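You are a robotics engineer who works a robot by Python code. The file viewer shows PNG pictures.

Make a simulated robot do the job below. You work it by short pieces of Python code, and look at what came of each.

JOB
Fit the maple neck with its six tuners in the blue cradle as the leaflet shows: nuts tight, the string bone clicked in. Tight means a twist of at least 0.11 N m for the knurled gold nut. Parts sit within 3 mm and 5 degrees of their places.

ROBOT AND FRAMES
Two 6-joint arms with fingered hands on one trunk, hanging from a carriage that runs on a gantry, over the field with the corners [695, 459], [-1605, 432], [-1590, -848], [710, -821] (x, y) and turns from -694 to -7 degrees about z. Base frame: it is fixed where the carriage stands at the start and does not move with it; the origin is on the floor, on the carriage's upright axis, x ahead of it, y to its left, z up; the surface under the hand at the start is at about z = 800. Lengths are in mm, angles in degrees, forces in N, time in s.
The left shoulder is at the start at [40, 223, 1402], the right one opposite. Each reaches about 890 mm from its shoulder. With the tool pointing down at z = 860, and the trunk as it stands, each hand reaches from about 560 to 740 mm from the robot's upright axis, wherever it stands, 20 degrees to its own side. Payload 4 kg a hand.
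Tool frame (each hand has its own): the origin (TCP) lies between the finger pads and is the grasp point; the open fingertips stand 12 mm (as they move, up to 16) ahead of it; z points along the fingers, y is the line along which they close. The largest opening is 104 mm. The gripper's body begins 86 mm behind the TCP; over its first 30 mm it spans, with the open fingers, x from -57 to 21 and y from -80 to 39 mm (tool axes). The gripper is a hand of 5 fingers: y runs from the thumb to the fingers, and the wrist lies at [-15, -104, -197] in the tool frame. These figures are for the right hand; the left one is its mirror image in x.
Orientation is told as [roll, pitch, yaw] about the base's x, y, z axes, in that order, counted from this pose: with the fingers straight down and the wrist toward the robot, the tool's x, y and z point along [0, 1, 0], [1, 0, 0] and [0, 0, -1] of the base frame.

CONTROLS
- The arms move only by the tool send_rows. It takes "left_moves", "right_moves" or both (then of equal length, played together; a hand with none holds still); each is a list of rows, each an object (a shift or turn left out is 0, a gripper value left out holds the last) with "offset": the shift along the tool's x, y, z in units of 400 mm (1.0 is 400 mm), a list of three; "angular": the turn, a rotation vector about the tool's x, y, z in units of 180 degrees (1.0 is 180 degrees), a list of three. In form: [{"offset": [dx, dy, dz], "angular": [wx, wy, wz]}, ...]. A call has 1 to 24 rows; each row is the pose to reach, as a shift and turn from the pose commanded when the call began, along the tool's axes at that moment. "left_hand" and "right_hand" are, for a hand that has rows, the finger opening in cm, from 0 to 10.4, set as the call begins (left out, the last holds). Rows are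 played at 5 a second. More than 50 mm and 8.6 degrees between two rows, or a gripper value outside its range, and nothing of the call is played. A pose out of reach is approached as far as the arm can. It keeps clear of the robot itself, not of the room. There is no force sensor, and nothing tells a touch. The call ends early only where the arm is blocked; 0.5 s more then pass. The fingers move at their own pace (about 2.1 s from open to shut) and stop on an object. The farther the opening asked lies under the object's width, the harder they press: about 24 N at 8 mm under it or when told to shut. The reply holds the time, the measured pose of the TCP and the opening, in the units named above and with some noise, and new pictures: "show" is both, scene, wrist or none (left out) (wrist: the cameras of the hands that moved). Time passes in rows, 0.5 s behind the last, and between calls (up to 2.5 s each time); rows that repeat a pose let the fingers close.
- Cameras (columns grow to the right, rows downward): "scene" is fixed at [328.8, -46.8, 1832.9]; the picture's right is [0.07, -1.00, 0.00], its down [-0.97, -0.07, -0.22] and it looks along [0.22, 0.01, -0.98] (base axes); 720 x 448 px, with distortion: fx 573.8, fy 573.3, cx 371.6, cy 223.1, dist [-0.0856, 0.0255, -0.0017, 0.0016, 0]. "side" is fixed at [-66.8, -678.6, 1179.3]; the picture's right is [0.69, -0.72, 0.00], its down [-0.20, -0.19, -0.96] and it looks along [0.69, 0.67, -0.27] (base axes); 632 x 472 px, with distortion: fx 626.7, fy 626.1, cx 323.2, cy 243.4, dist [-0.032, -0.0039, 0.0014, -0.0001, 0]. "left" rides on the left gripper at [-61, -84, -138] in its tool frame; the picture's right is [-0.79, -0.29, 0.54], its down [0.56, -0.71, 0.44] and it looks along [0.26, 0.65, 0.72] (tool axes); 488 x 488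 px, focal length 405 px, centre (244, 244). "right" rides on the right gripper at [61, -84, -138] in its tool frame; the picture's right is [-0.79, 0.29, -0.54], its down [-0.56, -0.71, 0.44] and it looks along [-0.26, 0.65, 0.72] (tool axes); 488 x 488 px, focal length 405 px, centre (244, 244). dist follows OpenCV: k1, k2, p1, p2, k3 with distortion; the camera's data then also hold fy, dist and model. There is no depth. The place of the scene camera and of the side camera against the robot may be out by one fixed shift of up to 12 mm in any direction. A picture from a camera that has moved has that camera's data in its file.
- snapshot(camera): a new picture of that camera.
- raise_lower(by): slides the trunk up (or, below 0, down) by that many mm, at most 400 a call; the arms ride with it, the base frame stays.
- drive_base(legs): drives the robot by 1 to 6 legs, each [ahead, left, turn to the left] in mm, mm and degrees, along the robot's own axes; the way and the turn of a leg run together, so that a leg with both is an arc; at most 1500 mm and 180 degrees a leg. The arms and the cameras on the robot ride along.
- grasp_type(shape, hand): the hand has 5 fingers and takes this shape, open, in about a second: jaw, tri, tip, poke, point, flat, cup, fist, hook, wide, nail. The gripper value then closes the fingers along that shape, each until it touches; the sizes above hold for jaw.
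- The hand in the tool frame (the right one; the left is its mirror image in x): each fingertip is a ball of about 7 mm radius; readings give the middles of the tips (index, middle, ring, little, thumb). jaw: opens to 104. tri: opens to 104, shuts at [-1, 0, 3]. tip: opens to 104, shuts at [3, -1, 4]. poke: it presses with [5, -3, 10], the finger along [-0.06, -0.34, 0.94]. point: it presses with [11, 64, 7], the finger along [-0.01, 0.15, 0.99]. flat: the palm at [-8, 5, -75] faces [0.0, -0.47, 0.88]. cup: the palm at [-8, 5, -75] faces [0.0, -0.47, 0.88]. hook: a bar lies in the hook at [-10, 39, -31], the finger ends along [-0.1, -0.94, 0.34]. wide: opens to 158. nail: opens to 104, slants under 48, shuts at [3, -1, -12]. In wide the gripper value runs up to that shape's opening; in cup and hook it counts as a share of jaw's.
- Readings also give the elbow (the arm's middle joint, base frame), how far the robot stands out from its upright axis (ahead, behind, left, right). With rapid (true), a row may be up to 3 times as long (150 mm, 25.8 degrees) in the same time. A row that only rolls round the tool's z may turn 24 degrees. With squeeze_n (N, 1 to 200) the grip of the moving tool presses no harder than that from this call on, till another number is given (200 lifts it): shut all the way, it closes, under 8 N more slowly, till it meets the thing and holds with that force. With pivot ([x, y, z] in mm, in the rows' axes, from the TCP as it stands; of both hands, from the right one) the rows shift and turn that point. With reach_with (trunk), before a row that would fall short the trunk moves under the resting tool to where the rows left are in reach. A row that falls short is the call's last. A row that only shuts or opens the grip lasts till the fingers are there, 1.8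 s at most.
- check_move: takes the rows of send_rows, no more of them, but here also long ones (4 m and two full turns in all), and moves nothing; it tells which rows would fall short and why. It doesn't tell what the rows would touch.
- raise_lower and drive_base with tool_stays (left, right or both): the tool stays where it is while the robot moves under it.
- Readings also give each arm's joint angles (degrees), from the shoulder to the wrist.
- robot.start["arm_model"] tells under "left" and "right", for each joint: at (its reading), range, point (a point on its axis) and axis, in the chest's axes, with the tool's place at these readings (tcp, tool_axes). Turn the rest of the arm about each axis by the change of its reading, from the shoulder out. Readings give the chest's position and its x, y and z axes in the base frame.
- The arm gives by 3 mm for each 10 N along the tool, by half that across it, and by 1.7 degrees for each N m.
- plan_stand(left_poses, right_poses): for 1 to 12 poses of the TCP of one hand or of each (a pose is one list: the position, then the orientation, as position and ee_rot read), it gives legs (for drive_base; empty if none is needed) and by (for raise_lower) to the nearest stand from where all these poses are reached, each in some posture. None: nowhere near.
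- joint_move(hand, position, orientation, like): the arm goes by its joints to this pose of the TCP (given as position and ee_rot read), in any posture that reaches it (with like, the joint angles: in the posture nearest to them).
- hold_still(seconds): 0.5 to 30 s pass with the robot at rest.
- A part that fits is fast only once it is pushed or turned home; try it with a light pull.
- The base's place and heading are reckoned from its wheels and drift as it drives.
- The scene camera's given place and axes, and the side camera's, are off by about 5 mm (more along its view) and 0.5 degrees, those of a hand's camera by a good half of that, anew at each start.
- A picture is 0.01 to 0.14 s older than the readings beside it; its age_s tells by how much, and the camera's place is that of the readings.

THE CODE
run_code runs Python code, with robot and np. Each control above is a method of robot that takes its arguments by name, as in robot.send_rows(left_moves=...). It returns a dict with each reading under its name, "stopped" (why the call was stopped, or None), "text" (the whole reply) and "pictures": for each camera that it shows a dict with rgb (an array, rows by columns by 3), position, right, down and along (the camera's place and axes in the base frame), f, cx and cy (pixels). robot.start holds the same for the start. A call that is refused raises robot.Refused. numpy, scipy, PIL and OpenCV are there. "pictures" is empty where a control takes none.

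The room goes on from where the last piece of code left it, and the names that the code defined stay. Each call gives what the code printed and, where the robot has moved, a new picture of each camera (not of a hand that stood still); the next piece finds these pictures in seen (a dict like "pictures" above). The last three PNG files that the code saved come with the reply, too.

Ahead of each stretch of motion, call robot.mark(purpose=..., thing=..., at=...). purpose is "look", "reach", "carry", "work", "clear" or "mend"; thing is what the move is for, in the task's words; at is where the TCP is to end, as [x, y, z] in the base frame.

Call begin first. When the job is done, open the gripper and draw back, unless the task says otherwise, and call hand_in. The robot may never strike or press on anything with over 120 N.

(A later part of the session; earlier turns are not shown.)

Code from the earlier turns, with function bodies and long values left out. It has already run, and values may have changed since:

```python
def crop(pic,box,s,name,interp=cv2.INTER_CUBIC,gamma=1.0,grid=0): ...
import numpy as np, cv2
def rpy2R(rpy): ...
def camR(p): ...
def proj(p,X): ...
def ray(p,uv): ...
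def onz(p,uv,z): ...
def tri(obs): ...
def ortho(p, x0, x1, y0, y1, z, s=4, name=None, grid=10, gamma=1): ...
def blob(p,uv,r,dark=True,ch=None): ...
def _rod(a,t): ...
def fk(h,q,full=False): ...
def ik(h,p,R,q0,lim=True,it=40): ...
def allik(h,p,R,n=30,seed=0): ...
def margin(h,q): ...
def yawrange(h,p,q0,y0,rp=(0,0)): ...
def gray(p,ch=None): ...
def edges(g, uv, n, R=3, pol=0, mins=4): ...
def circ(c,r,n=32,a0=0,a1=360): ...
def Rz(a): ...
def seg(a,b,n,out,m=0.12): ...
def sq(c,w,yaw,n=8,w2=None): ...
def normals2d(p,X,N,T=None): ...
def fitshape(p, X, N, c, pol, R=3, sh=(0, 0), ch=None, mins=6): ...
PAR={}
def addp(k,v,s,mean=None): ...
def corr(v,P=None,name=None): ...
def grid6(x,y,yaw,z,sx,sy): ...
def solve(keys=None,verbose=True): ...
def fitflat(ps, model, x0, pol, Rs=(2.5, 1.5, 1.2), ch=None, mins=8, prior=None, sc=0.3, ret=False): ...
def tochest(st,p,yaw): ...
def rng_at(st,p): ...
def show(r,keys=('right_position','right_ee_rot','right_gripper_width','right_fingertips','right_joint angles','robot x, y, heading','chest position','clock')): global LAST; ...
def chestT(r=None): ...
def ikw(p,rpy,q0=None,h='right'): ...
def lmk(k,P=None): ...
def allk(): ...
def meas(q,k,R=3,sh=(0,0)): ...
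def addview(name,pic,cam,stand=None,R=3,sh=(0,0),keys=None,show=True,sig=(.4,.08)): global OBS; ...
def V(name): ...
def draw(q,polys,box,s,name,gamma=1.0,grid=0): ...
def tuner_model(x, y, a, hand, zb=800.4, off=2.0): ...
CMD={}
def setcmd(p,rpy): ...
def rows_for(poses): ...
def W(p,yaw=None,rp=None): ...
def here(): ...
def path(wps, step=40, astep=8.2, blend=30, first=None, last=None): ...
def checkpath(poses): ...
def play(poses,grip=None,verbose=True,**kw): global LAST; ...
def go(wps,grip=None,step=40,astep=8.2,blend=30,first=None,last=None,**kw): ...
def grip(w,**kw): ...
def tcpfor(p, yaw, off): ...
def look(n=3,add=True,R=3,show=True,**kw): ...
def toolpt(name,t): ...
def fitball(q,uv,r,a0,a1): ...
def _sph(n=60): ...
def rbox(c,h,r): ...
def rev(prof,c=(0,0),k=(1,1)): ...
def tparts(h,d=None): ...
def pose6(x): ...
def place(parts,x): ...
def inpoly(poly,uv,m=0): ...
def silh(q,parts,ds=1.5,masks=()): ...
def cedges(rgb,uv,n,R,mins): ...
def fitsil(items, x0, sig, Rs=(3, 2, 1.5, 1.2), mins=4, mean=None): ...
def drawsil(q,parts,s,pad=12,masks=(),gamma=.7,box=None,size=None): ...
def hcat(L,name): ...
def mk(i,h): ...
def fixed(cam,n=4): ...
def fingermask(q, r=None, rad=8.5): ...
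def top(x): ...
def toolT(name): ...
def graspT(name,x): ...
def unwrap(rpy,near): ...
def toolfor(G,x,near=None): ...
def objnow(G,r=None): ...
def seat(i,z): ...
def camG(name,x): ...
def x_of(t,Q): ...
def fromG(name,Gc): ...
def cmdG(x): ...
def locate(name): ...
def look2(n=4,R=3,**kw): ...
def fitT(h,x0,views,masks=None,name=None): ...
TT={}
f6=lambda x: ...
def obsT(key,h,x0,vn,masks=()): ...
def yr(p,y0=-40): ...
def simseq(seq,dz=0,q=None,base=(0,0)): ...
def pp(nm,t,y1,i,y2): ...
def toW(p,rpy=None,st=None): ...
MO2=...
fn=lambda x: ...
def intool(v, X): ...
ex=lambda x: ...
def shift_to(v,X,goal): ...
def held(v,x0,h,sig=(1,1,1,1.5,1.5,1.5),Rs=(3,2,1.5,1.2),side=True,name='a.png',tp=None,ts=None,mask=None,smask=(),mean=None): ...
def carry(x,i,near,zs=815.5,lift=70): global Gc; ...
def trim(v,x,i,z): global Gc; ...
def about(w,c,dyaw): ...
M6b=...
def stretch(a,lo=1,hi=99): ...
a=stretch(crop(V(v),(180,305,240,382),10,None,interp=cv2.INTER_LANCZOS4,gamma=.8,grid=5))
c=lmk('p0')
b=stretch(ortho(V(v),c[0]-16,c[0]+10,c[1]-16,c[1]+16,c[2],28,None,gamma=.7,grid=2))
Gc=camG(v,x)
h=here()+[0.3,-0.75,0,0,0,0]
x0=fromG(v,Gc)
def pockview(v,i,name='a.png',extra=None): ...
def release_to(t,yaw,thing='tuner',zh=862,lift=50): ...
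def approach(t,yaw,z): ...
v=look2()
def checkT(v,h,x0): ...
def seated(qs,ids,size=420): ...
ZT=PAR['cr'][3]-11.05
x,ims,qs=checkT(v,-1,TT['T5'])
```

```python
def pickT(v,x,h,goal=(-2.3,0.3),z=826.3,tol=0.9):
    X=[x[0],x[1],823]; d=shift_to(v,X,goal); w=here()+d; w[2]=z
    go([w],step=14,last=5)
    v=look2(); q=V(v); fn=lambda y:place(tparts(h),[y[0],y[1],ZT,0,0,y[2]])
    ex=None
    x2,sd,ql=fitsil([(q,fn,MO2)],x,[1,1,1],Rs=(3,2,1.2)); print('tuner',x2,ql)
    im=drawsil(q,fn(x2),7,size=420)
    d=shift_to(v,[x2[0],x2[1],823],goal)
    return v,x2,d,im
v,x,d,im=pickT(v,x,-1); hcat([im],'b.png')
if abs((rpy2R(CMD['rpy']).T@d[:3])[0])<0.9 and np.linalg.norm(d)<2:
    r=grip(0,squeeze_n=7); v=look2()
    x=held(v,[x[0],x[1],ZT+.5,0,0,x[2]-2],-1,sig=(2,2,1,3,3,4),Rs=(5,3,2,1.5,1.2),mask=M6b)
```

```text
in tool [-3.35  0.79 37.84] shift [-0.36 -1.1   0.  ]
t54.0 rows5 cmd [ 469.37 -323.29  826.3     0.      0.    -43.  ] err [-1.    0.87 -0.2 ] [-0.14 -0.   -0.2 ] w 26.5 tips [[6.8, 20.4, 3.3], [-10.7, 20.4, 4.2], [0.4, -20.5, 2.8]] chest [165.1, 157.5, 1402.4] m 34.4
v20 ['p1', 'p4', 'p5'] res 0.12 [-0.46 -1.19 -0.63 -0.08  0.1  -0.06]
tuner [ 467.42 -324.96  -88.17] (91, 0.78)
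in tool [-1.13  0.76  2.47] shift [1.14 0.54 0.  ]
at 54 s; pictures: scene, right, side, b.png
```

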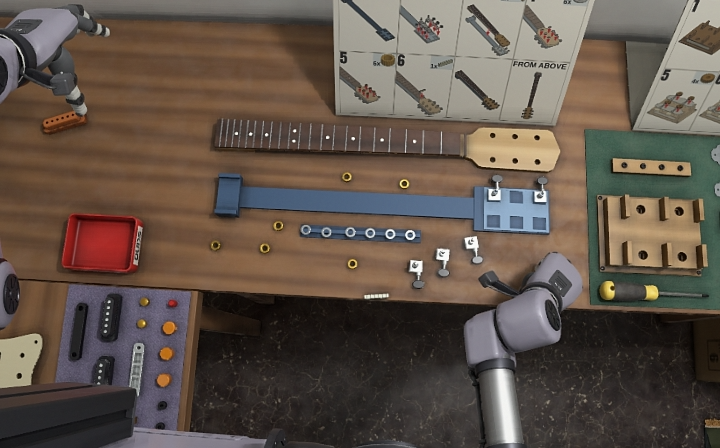

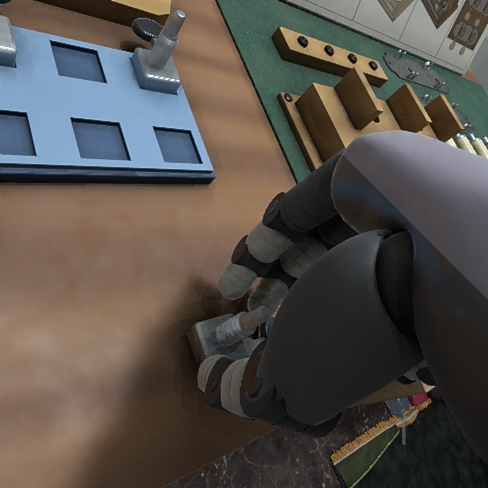

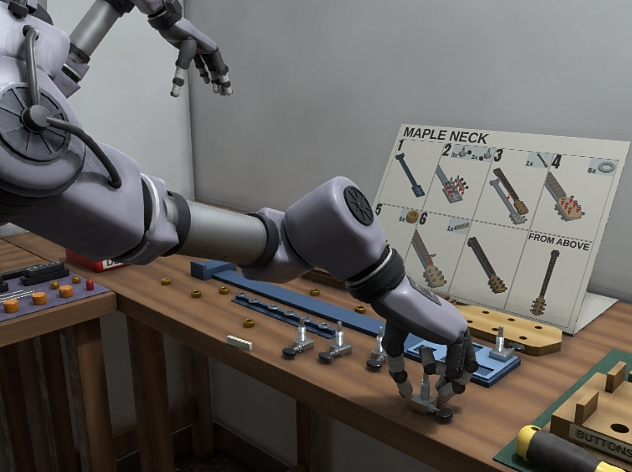

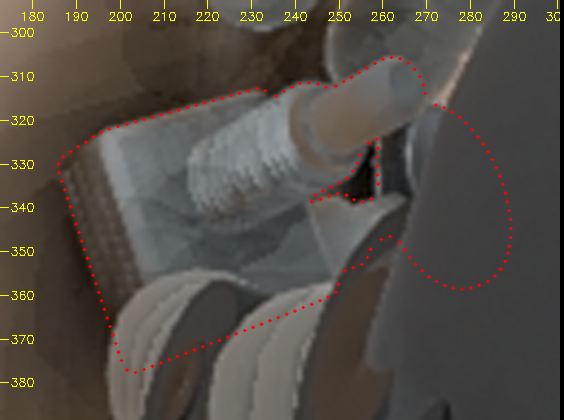

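```python
def closeT(d,n=7,f=7):
    w=here()+d
    return play([w]*n,0,squeeze_n=f)
r=closeT(d); v=look2()
x=held(v,[x[0],x[1],ZT+.5,0,0,x[2]-2],-1,sig=(2,2,1,3,3,4),Rs=(5,3,2,1.5,1.2),mask=M6b)
```

```text
t55.8 rows7 cmd [ 470.51 -322.75  826.3     0.      0.    -43.  ] err [ 0.17 -0.67 -0.7 ] [-0.07 -0.07 -0.2 ] w 1.3 tips [[6.4, 5.1, 4.8], [-10.8, 7.1, 4.1], [0.1, -9.5, 3.6]] chest [165.2, 157.4, 1402.4] m 37.2
v21 ['p1', 'p4', 'p5'] res 0.11 [-1.02 -1.47 -0.32 -0.07  0.09 -0.12]
held [ 468.31 -325.14  801.15    2.93    0.42  -96.83] sd [0.07 0.16 0.18 0.44 0.54 0.41] (169, 0.88)
at 56 s; pictures: scene, right, side, a.png
```

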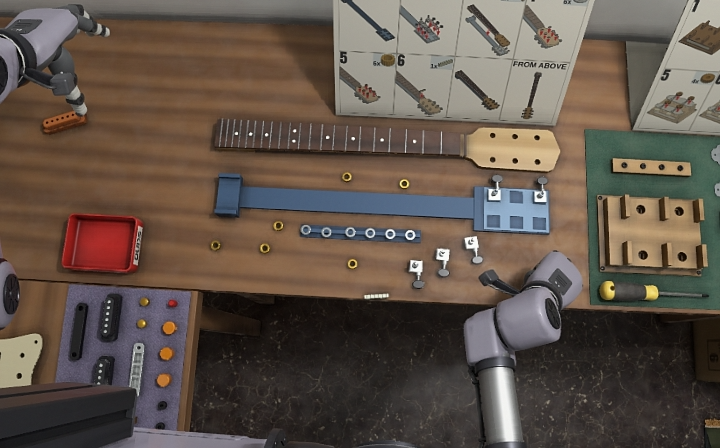

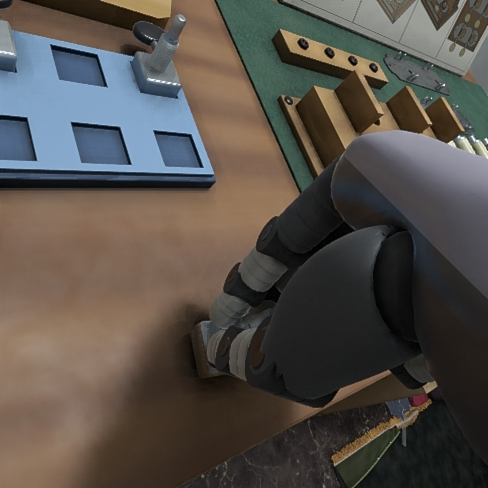

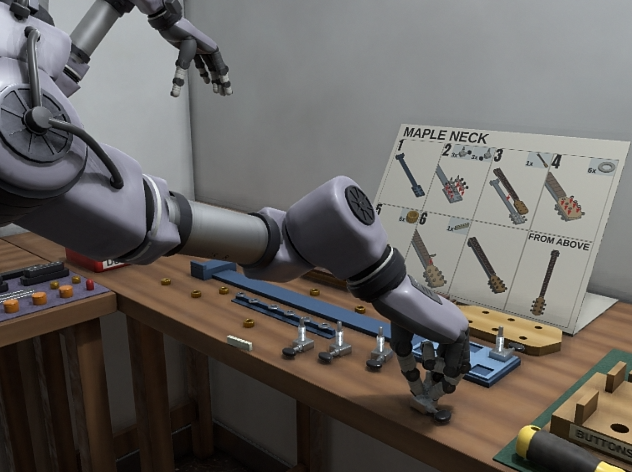

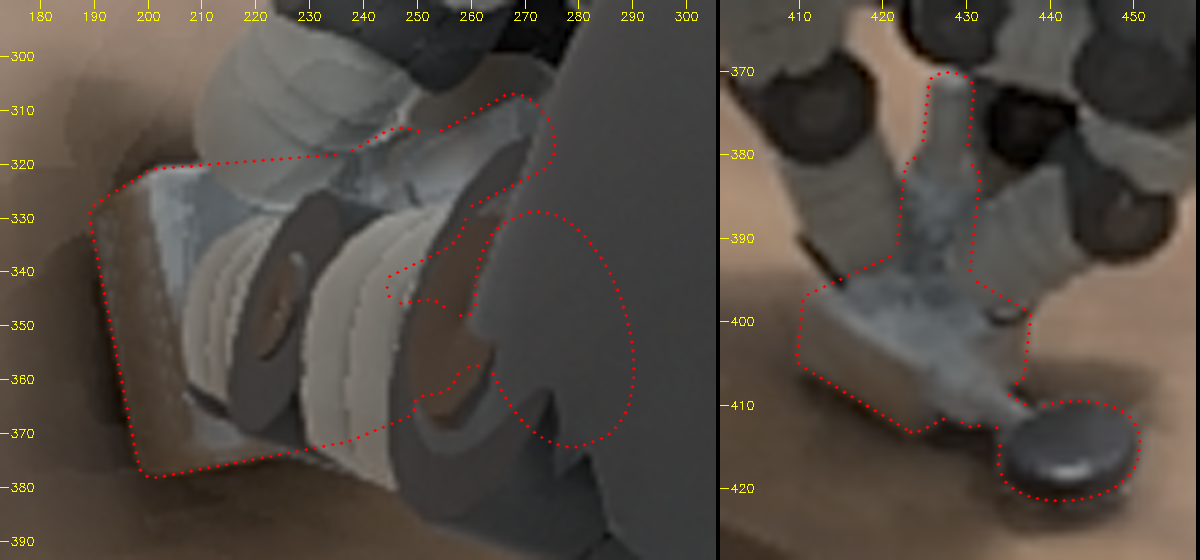

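```python
Gc=camG(v,x)
r=carry(x,1,50,zs=815)
v=look2(8); x0=fromG(v,Gc); print(x0)
x=held(v,x0,-1,sig=(1,1,1,1.5,1.5,2),Rs=(3,2,1.2),mask=M6b,name='b.png'); print('target',seat(1,808.3))
pockview(v,1)
```

```text
to [ 615.83 -289.63  840.01   -1.86   -2.3    54.48]
t60.0 rows19 cmd [ 615.83 -289.63  840.01   -1.86   -2.3    54.48] err [-0.83  1.21 -0.21] [-0.16 -0.05  0.01] w 2.1 tips [[6.2, 5.7, 3.2], [-10.8, 7.1, 4.1], [-1.0, -9.7, 2.7]] chest [165.1, 157.4, 1402.4] m 30.8
v22 ['p3', 'p4', 'h2', 'h5', 'd7', 'd8'] res 0.11 [-0.7  -0.51 -0.45  0.03  0.02  0.05]
[ 617.25 -289.58  814.6    -0.24    0.12    0.86]
held [ 616.9  -289.41  814.87    1.04    0.74   -2.53] sd [0.18 0.08 0.23 0.69 0.43 0.44] (140, 0.89)
target [ 619.73 -291.16  808.3     0.      0.      0.61]
camera from pocket [-110.92  -30.03  161.7 ]
at 60 s; pictures: scene, right, side, b.png, a.png
```

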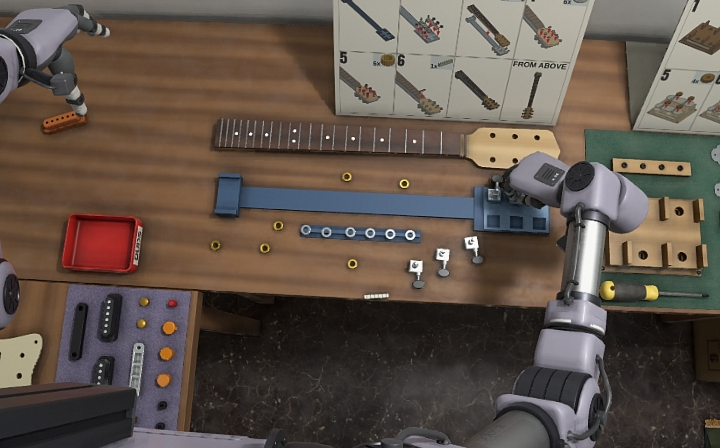

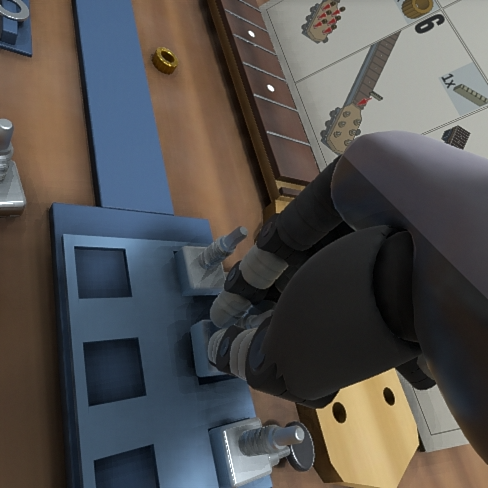

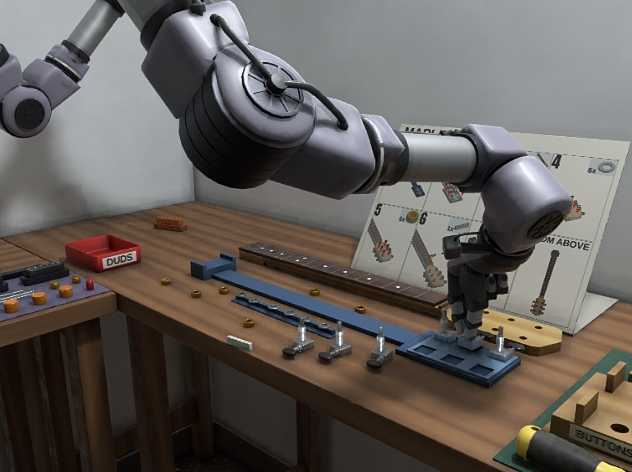

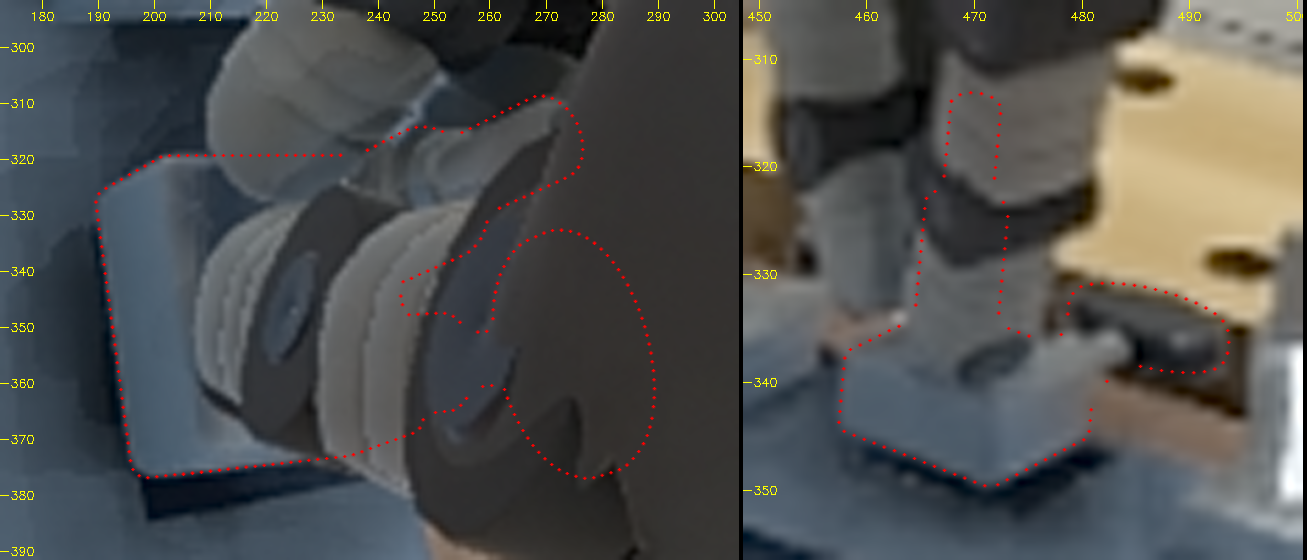

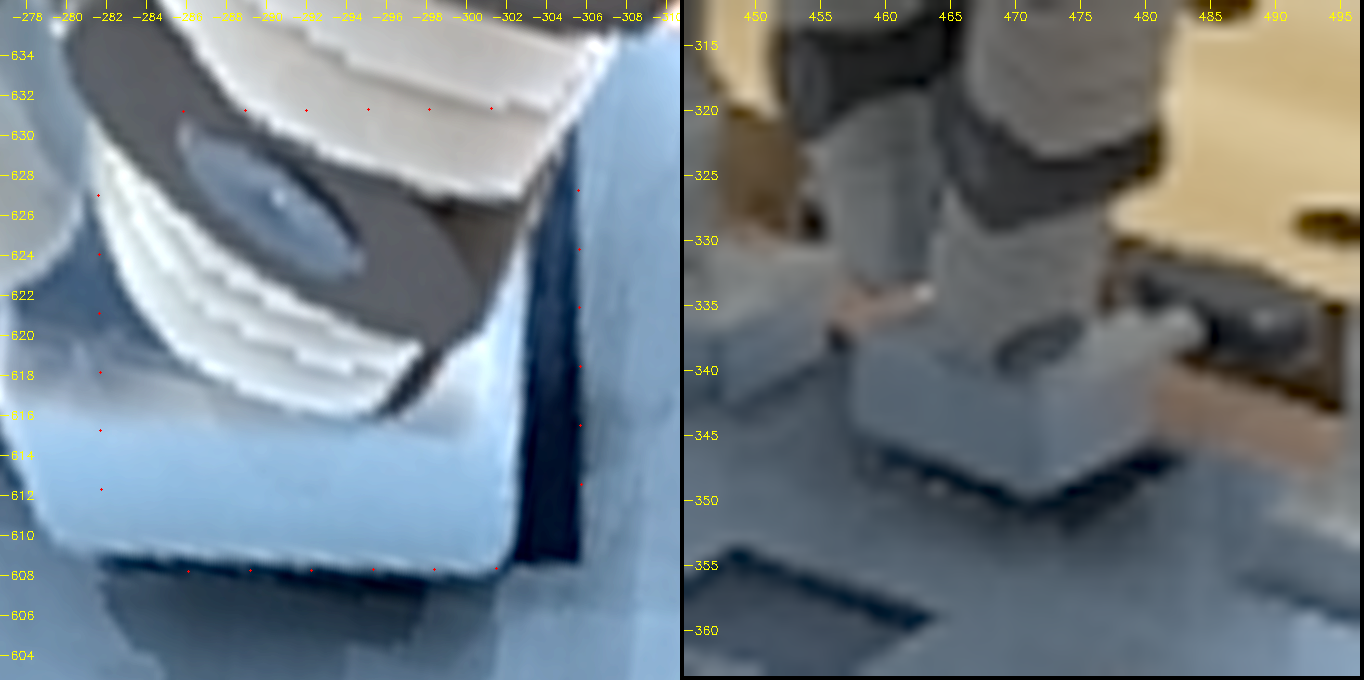

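```python
r=trim(v,x,1,812.4)
v=look2(8); x0=fromG(v,Gc); print(x0)
x=held(v,x0,-1,sig=(.4,.4,.4,.7,.7,.7),Rs=(1.5,1.0),mask=M6b,name='b.png'); print('target',seat(1,808.3))
pockview(v,1)
```

```text
t60.7 rows1 cmd [ 618.33 -291.    837.53   -3.07   -1.88   57.67] err [-0.03  1.07 -0.53] [-0.12  0.16 -0.17] w 2.7 tips [[6.2, 5.7, 3.2], [-10.4, 7.0, 2.4], [-1.0, -9.7, 2.7]] chest [165.1, 157.4, 1402.4] m 46.0
v23 ['p3', 'p4', 'h2', 'h5', 'd7', 'd8'] res 0.13 [-0.68 -0.41 -0.29  0.04  0.   -0.05]
[ 619.91 -291.76  812.66    0.06    0.18    0.47]
held [ 620.   -291.9   813.11    0.05   -0.06    0.52] sd [0.15 0.08 0.2  0.52 0.37 0.36] (137, 0.88)
target [ 619.73 -291.16  808.3     0.      0.      0.61]
camera from pocket [-107.65  -35.42  158.98]
at 61 s; pictures: scene, right, side, b.png, a.png
```

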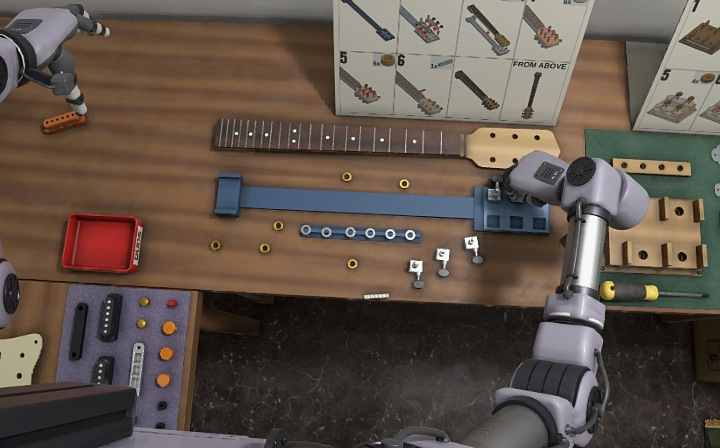

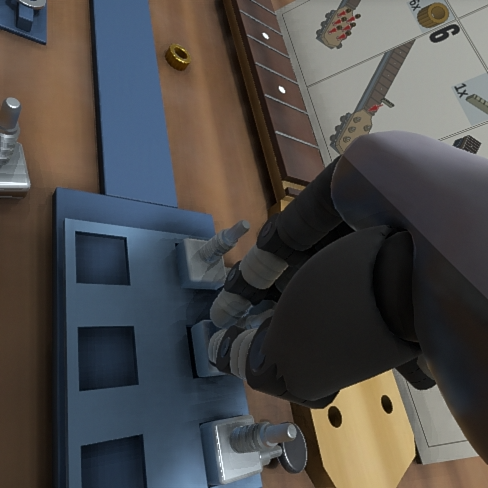

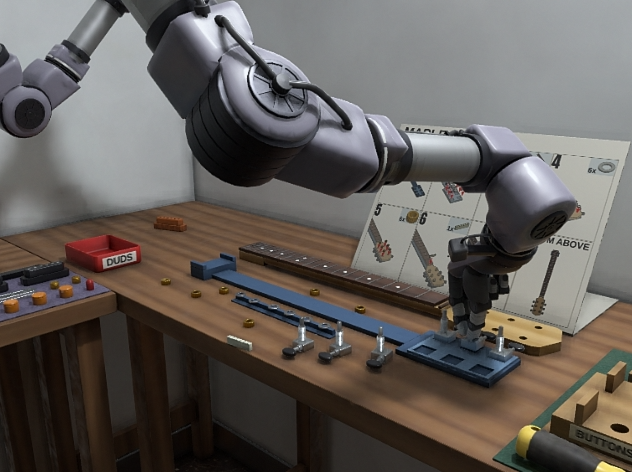

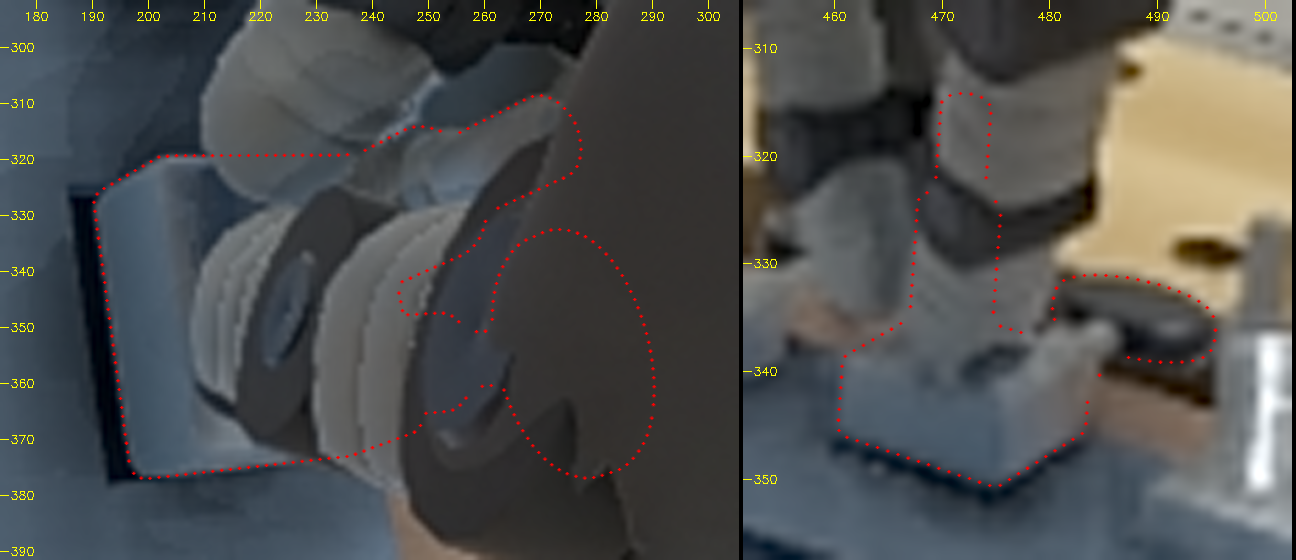

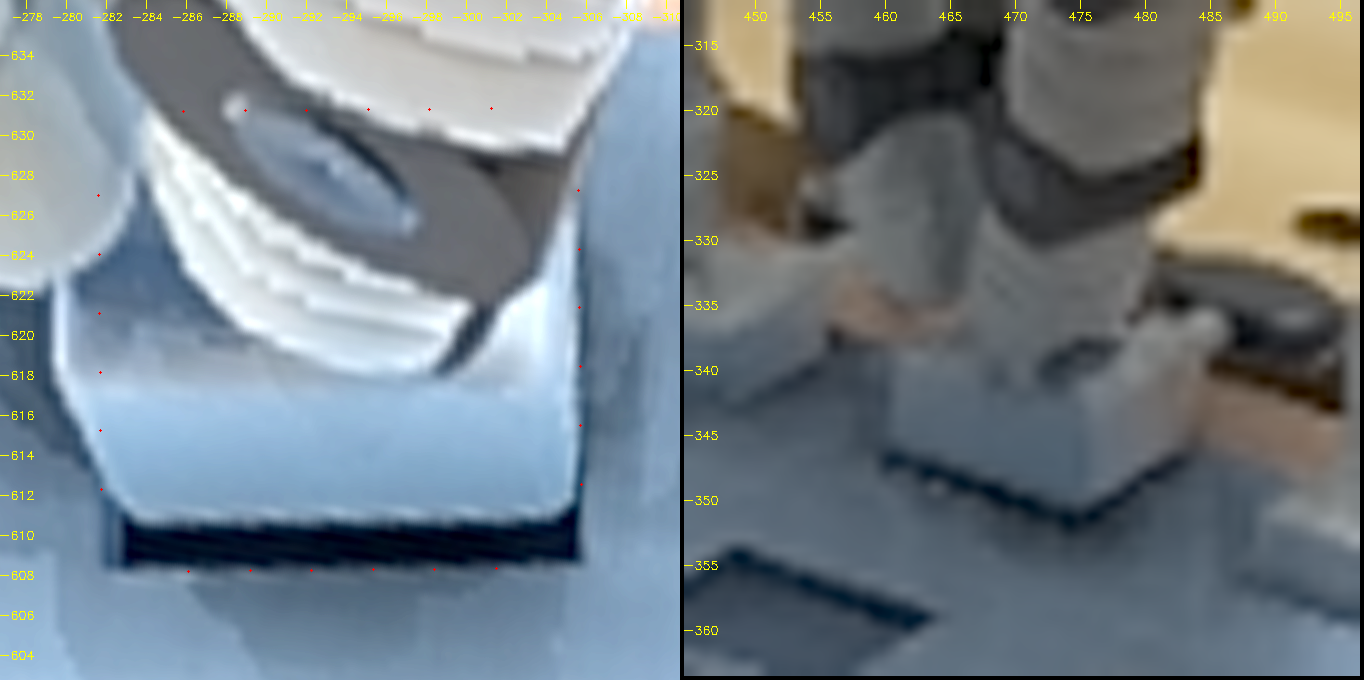

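```python
def lower(v,x,i,dxy=None,z=808.8):
    global Gc
    Gc=camG(v,x); w=toolfor(cmdG(x),seat(i,z)); h=here()
    if dxy is not None: w=h+[dxy[0],dxy[1],z-x[2],0,0,0]
    dz=h[2]-w[2]
    return play([w+[0,0,dz,0,0,0],w+[0,0,dz*.55,0,0,0],w])
r=lower(v,x,1,(-0.2,0.65))
v=look2(8); x0=fromG(v,Gc); print(x0,'target',seat(1,808.3))
pockview(v,1)
```

```text
t61.6 rows3 cmd [ 618.13 -290.35  833.22   -3.07   -1.88   57.67] err [0.87 0.12 2.08] [-0.2   0.21 -0.17] w 3.8 tips [[6.2, 5.7, 3.2], [-10.4, 7.0, 2.4], [-0.5, -8.9, 2.0]] chest [165.0, 157.3, 1402.5] m 46.0
v24 ['p3', 'p4', 'h2', 'h5', 'd7', 'd8'] res 0.1 [ 0.02 -0.21 -0.29  0.04  0.02 -0.05]
[ 620.03 -291.68  810.32   -0.04    0.01    0.52] target [ 619.73 -291.16  808.3     0.      0.      0.61]
camera from pocket [-107.45  -34.92  156.38]
at 62 s; pictures: scene, side, a.png
```

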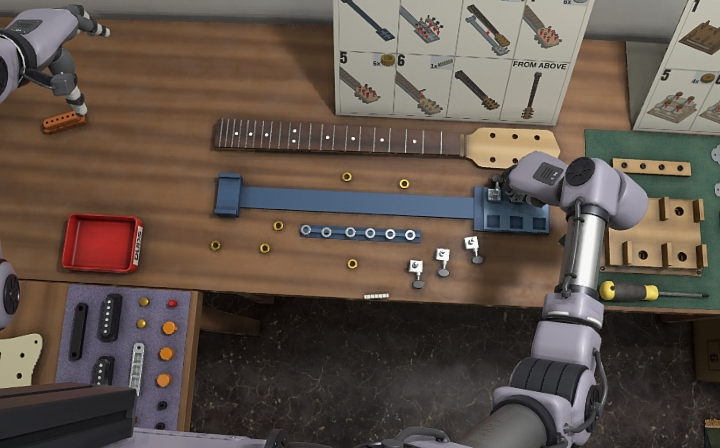

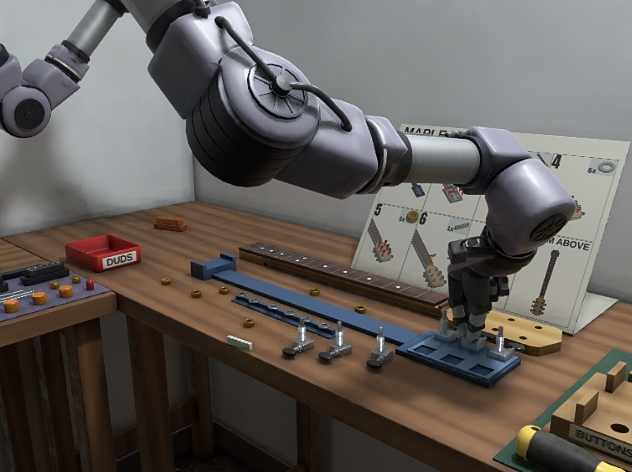

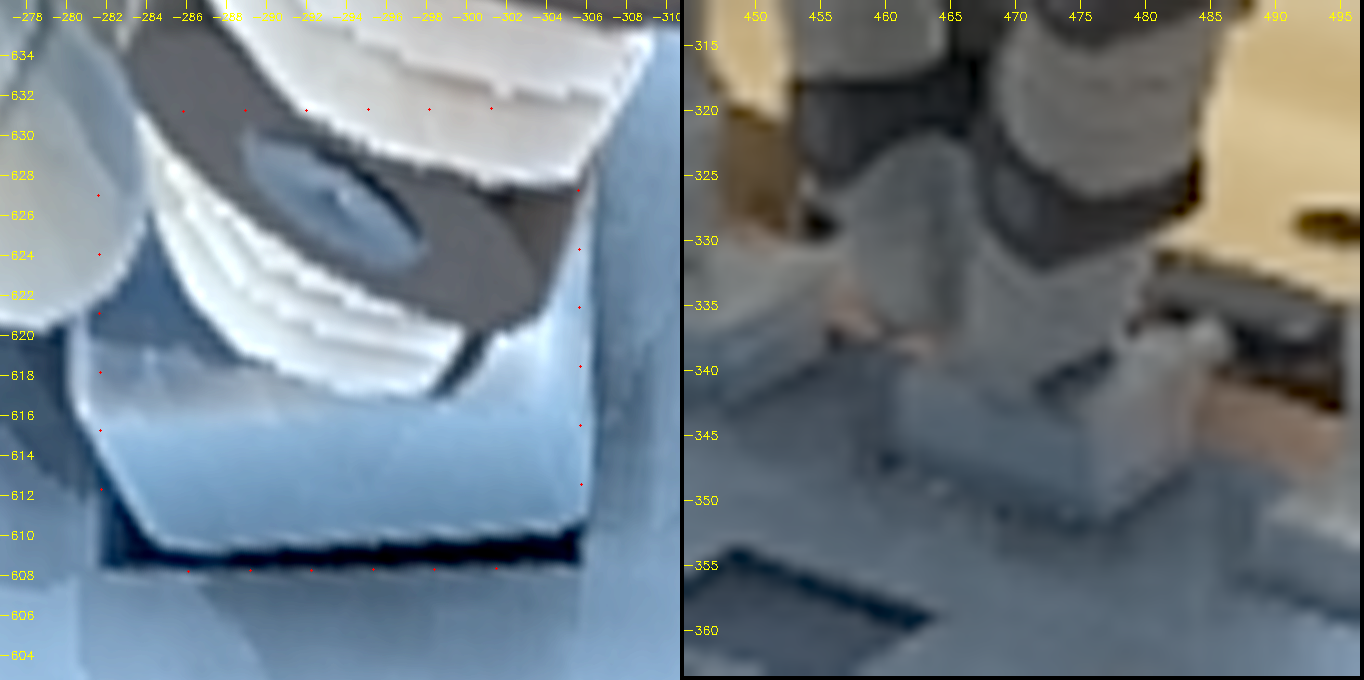

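```python
x=held(v,[620.1,-292.5,811,-3.5,0,1],-1,sig=(.7,.7,.7,2,2,1.5),Rs=(2,1.2),mask=M6b,name='b.png')
Gc=camG(v,x); h=here()
r=play([h+[0,0.6,1.6,0,0,0],h+[-0.2,1.9,1.6,0,0,0],h+[-0.2,1.9,0.5,0,0,0],h+[-0.2,1.7,-1.0,0,0,0]])
v=look2(8); x0=fromG(v,Gc); print(x0,'target',seat(1,808.3))
pockview(v,1)
```

```text
held [ 620.24 -292.56  811.05   -3.59   -0.88    0.63] sd [0.22 0.1  0.29 0.91 0.53 0.47] (135, 0.77)
t62.8 rows4 cmd [ 617.93 -288.65  832.22   -3.07   -1.88   57.67] err [-0.03 -0.08  1.38] [-0.34  0.18 -0.27] w 3.6 tips [[6.2, 5.7, 3.2], [-10.3, 7.0, 3.2], [-0.5, -8.7, 2.3]] chest [165.1, 157.1, 1402.5] m 46.1
v25 ['p3', 'p4', 'h2', 'h5', 'd7', 'd8'] res 0.12 [-0.65 -0.19  0.    0.08 -0.06  0.02]
[ 619.91 -290.94  810.23   -3.68   -0.85    0.61] target [ 619.73 -291.16  808.3     0.      0.      0.61]
camera from pocket [-107.71  -33.    155.68]
at 63 s; pictures: scene, side, b.png, a.png
```

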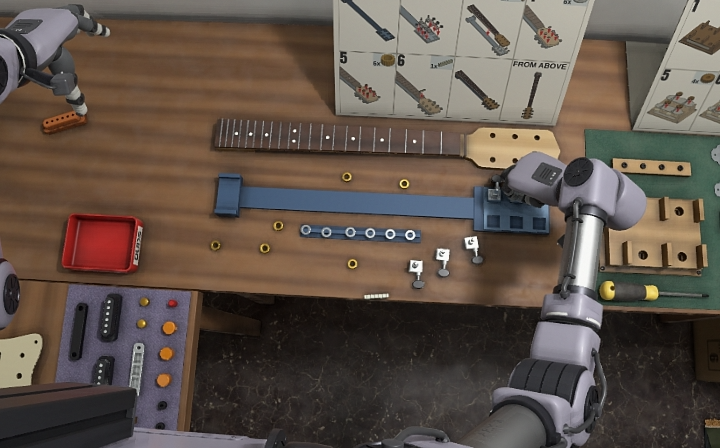

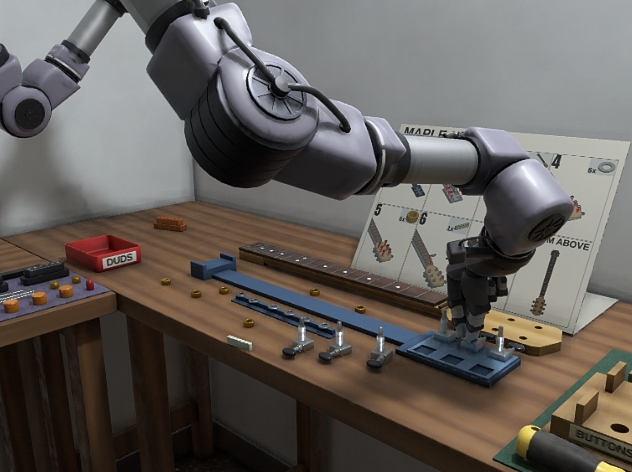

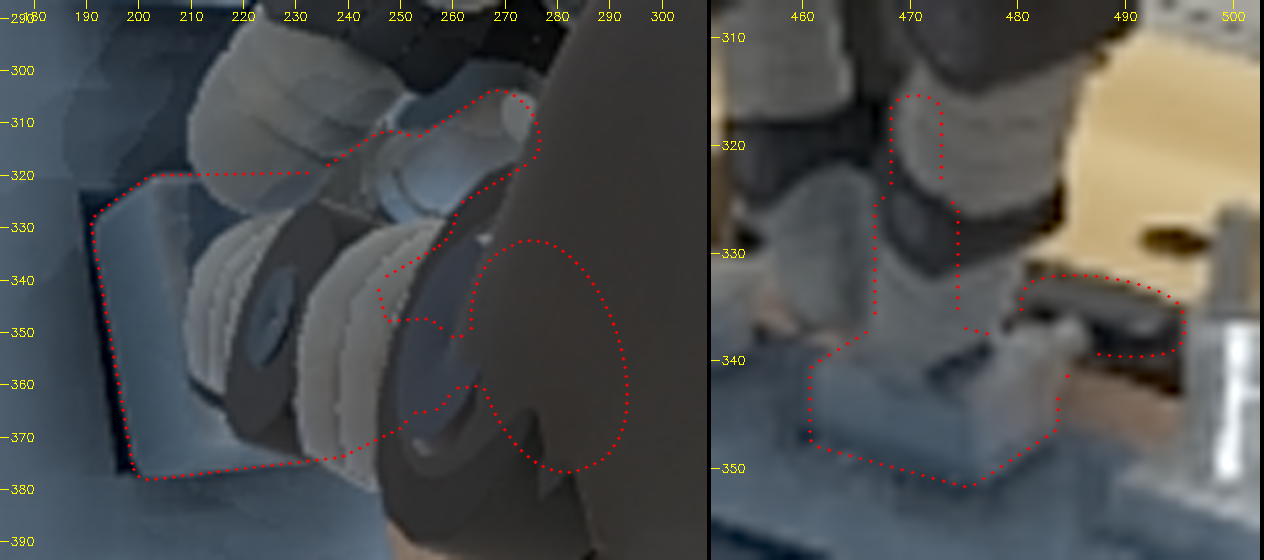

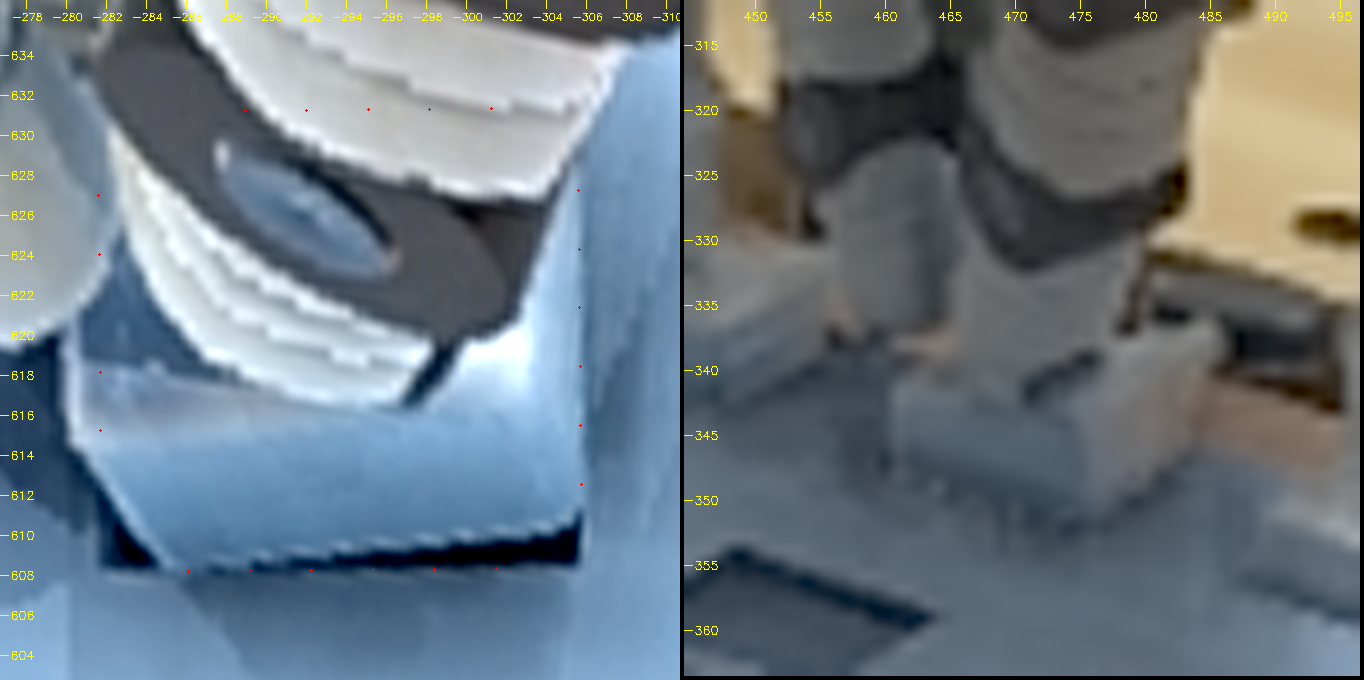

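```python
x=held(v,[620.1,-292.6,810.2,-8,0,1.5],-1,sig=(.7,.7,.7,2,2,1.5),Rs=(3,2,1.2),mask=M6b,name='b.png')
Gc=camG(v,x); h=here()
robot.mark(purpose='mend',thing='tuner',at=[float(u) for u in h[:3]])
r=play([h+[0,0,3.0,0,0,0],h+[0,1.6,3.0,0,0,0]])
v=look2(8); x0=fromG(v,Gc); print(x0,'target',seat(1,808.3))
pockview(v,1)
```

```text
held [ 620.31 -292.25  810.09   -7.44   -1.29    0.78] sd [0.22 0.1  0.29 0.9  0.51 0.48] (138, 0.77)
t63.4 rows2 cmd [ 617.93 -287.05  835.22   -3.07   -1.88   57.67] err [-0.93  0.23 -2.92] [-0.2   0.21 -0.07] w 3.5 tips [[6.2, 5.7, 3.2], [-10.1, 7.3, 3.0], [-0.5, -8.7, 2.3]] chest [165.1, 157.2, 1402.3] m 46.2
v26 ['p3', 'p4', 'h2', 'h5', 'd7', 'd8'] res 0.08 [-0.91 -0.24  0.53 -0.01 -0.03  0.01]
[ 619.94 -290.68  810.08   -7.38   -1.36    0.77] target [ 619.73 -291.16  808.3     0.      0.      0.61]
camera from pocket [-108.28  -31.55  155.5 ]
at 63 s; pictures: scene, side, b.png, a.png
```

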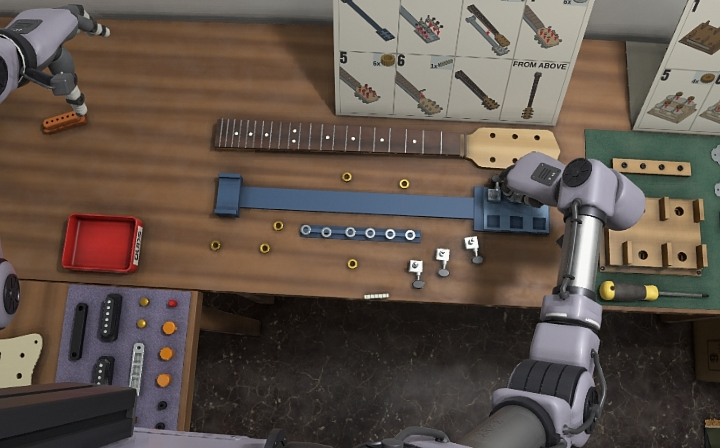

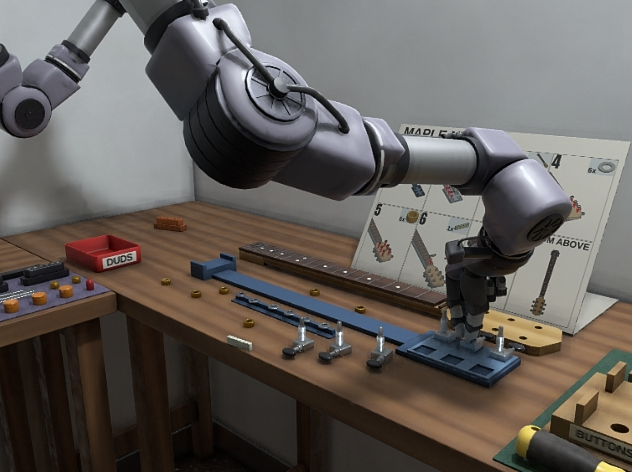

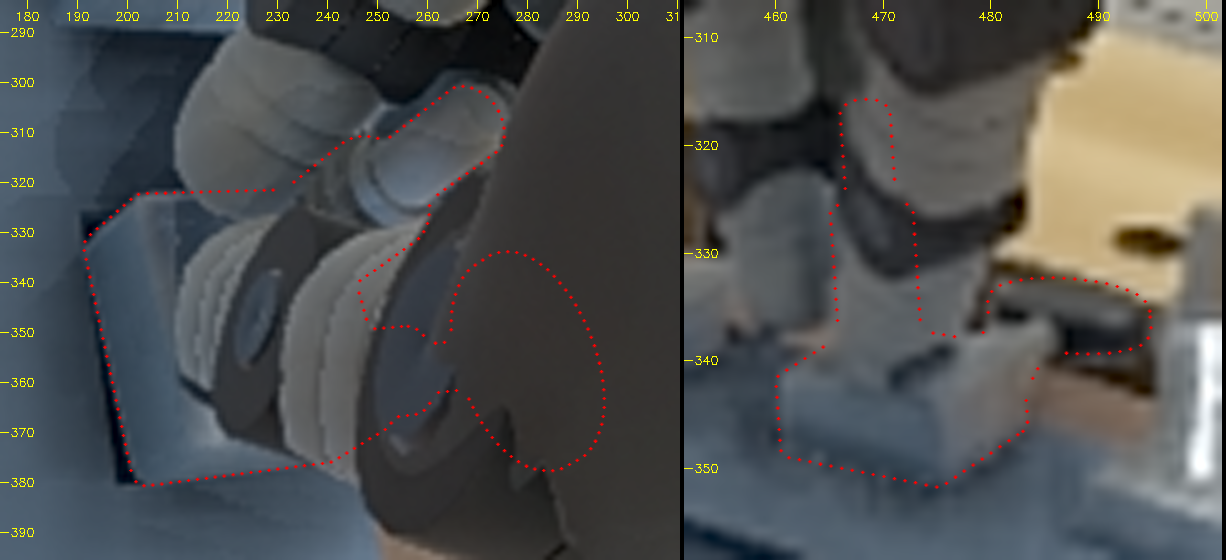

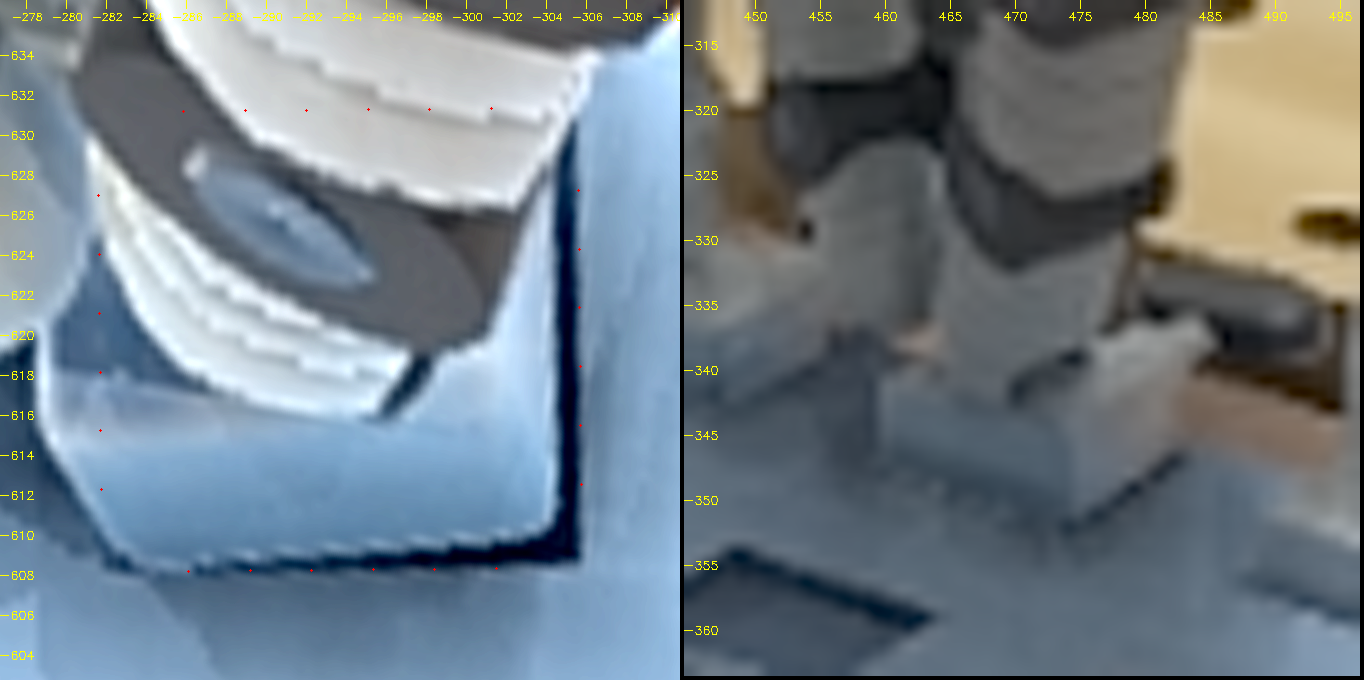

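```python
r=release_to(TT['T4'],52)
v=look2()
x,ims,qs=checkT(v,1,TT['T4']); hcat(ims,'a.png'); hcat(seated(qs,[0,1,2],500),'b.png')
```

```text
t67.3 rows9 cmd [ 526.33 -209.86  862.      0.      0.     52.  ] err [ 0.63  0.09 -2.7 ] [-0.18 -0.24  0.1 ] w 28.4 tips [[6.6, 19.5, 3.8], [-10.3, 20.0, 3.4], [0.4, -21.4, 2.7]] chest [165.2, 157.4, 1402.4] m 37.2
v27 ['h4', 'd3', 'd5', 'd6', 'd7', 'w0', 'w1', 'w2', 'w3'] res 0.24 [-1.43 -0.46  0.23 -0.04  0.07 -0.03]
tuner [ 529.08 -210.58  191.62] (196, 0.64) was [ 528.32 -211.03  191.06]
at 67 s; pictures: scene, right, side, a.png, b.png
```

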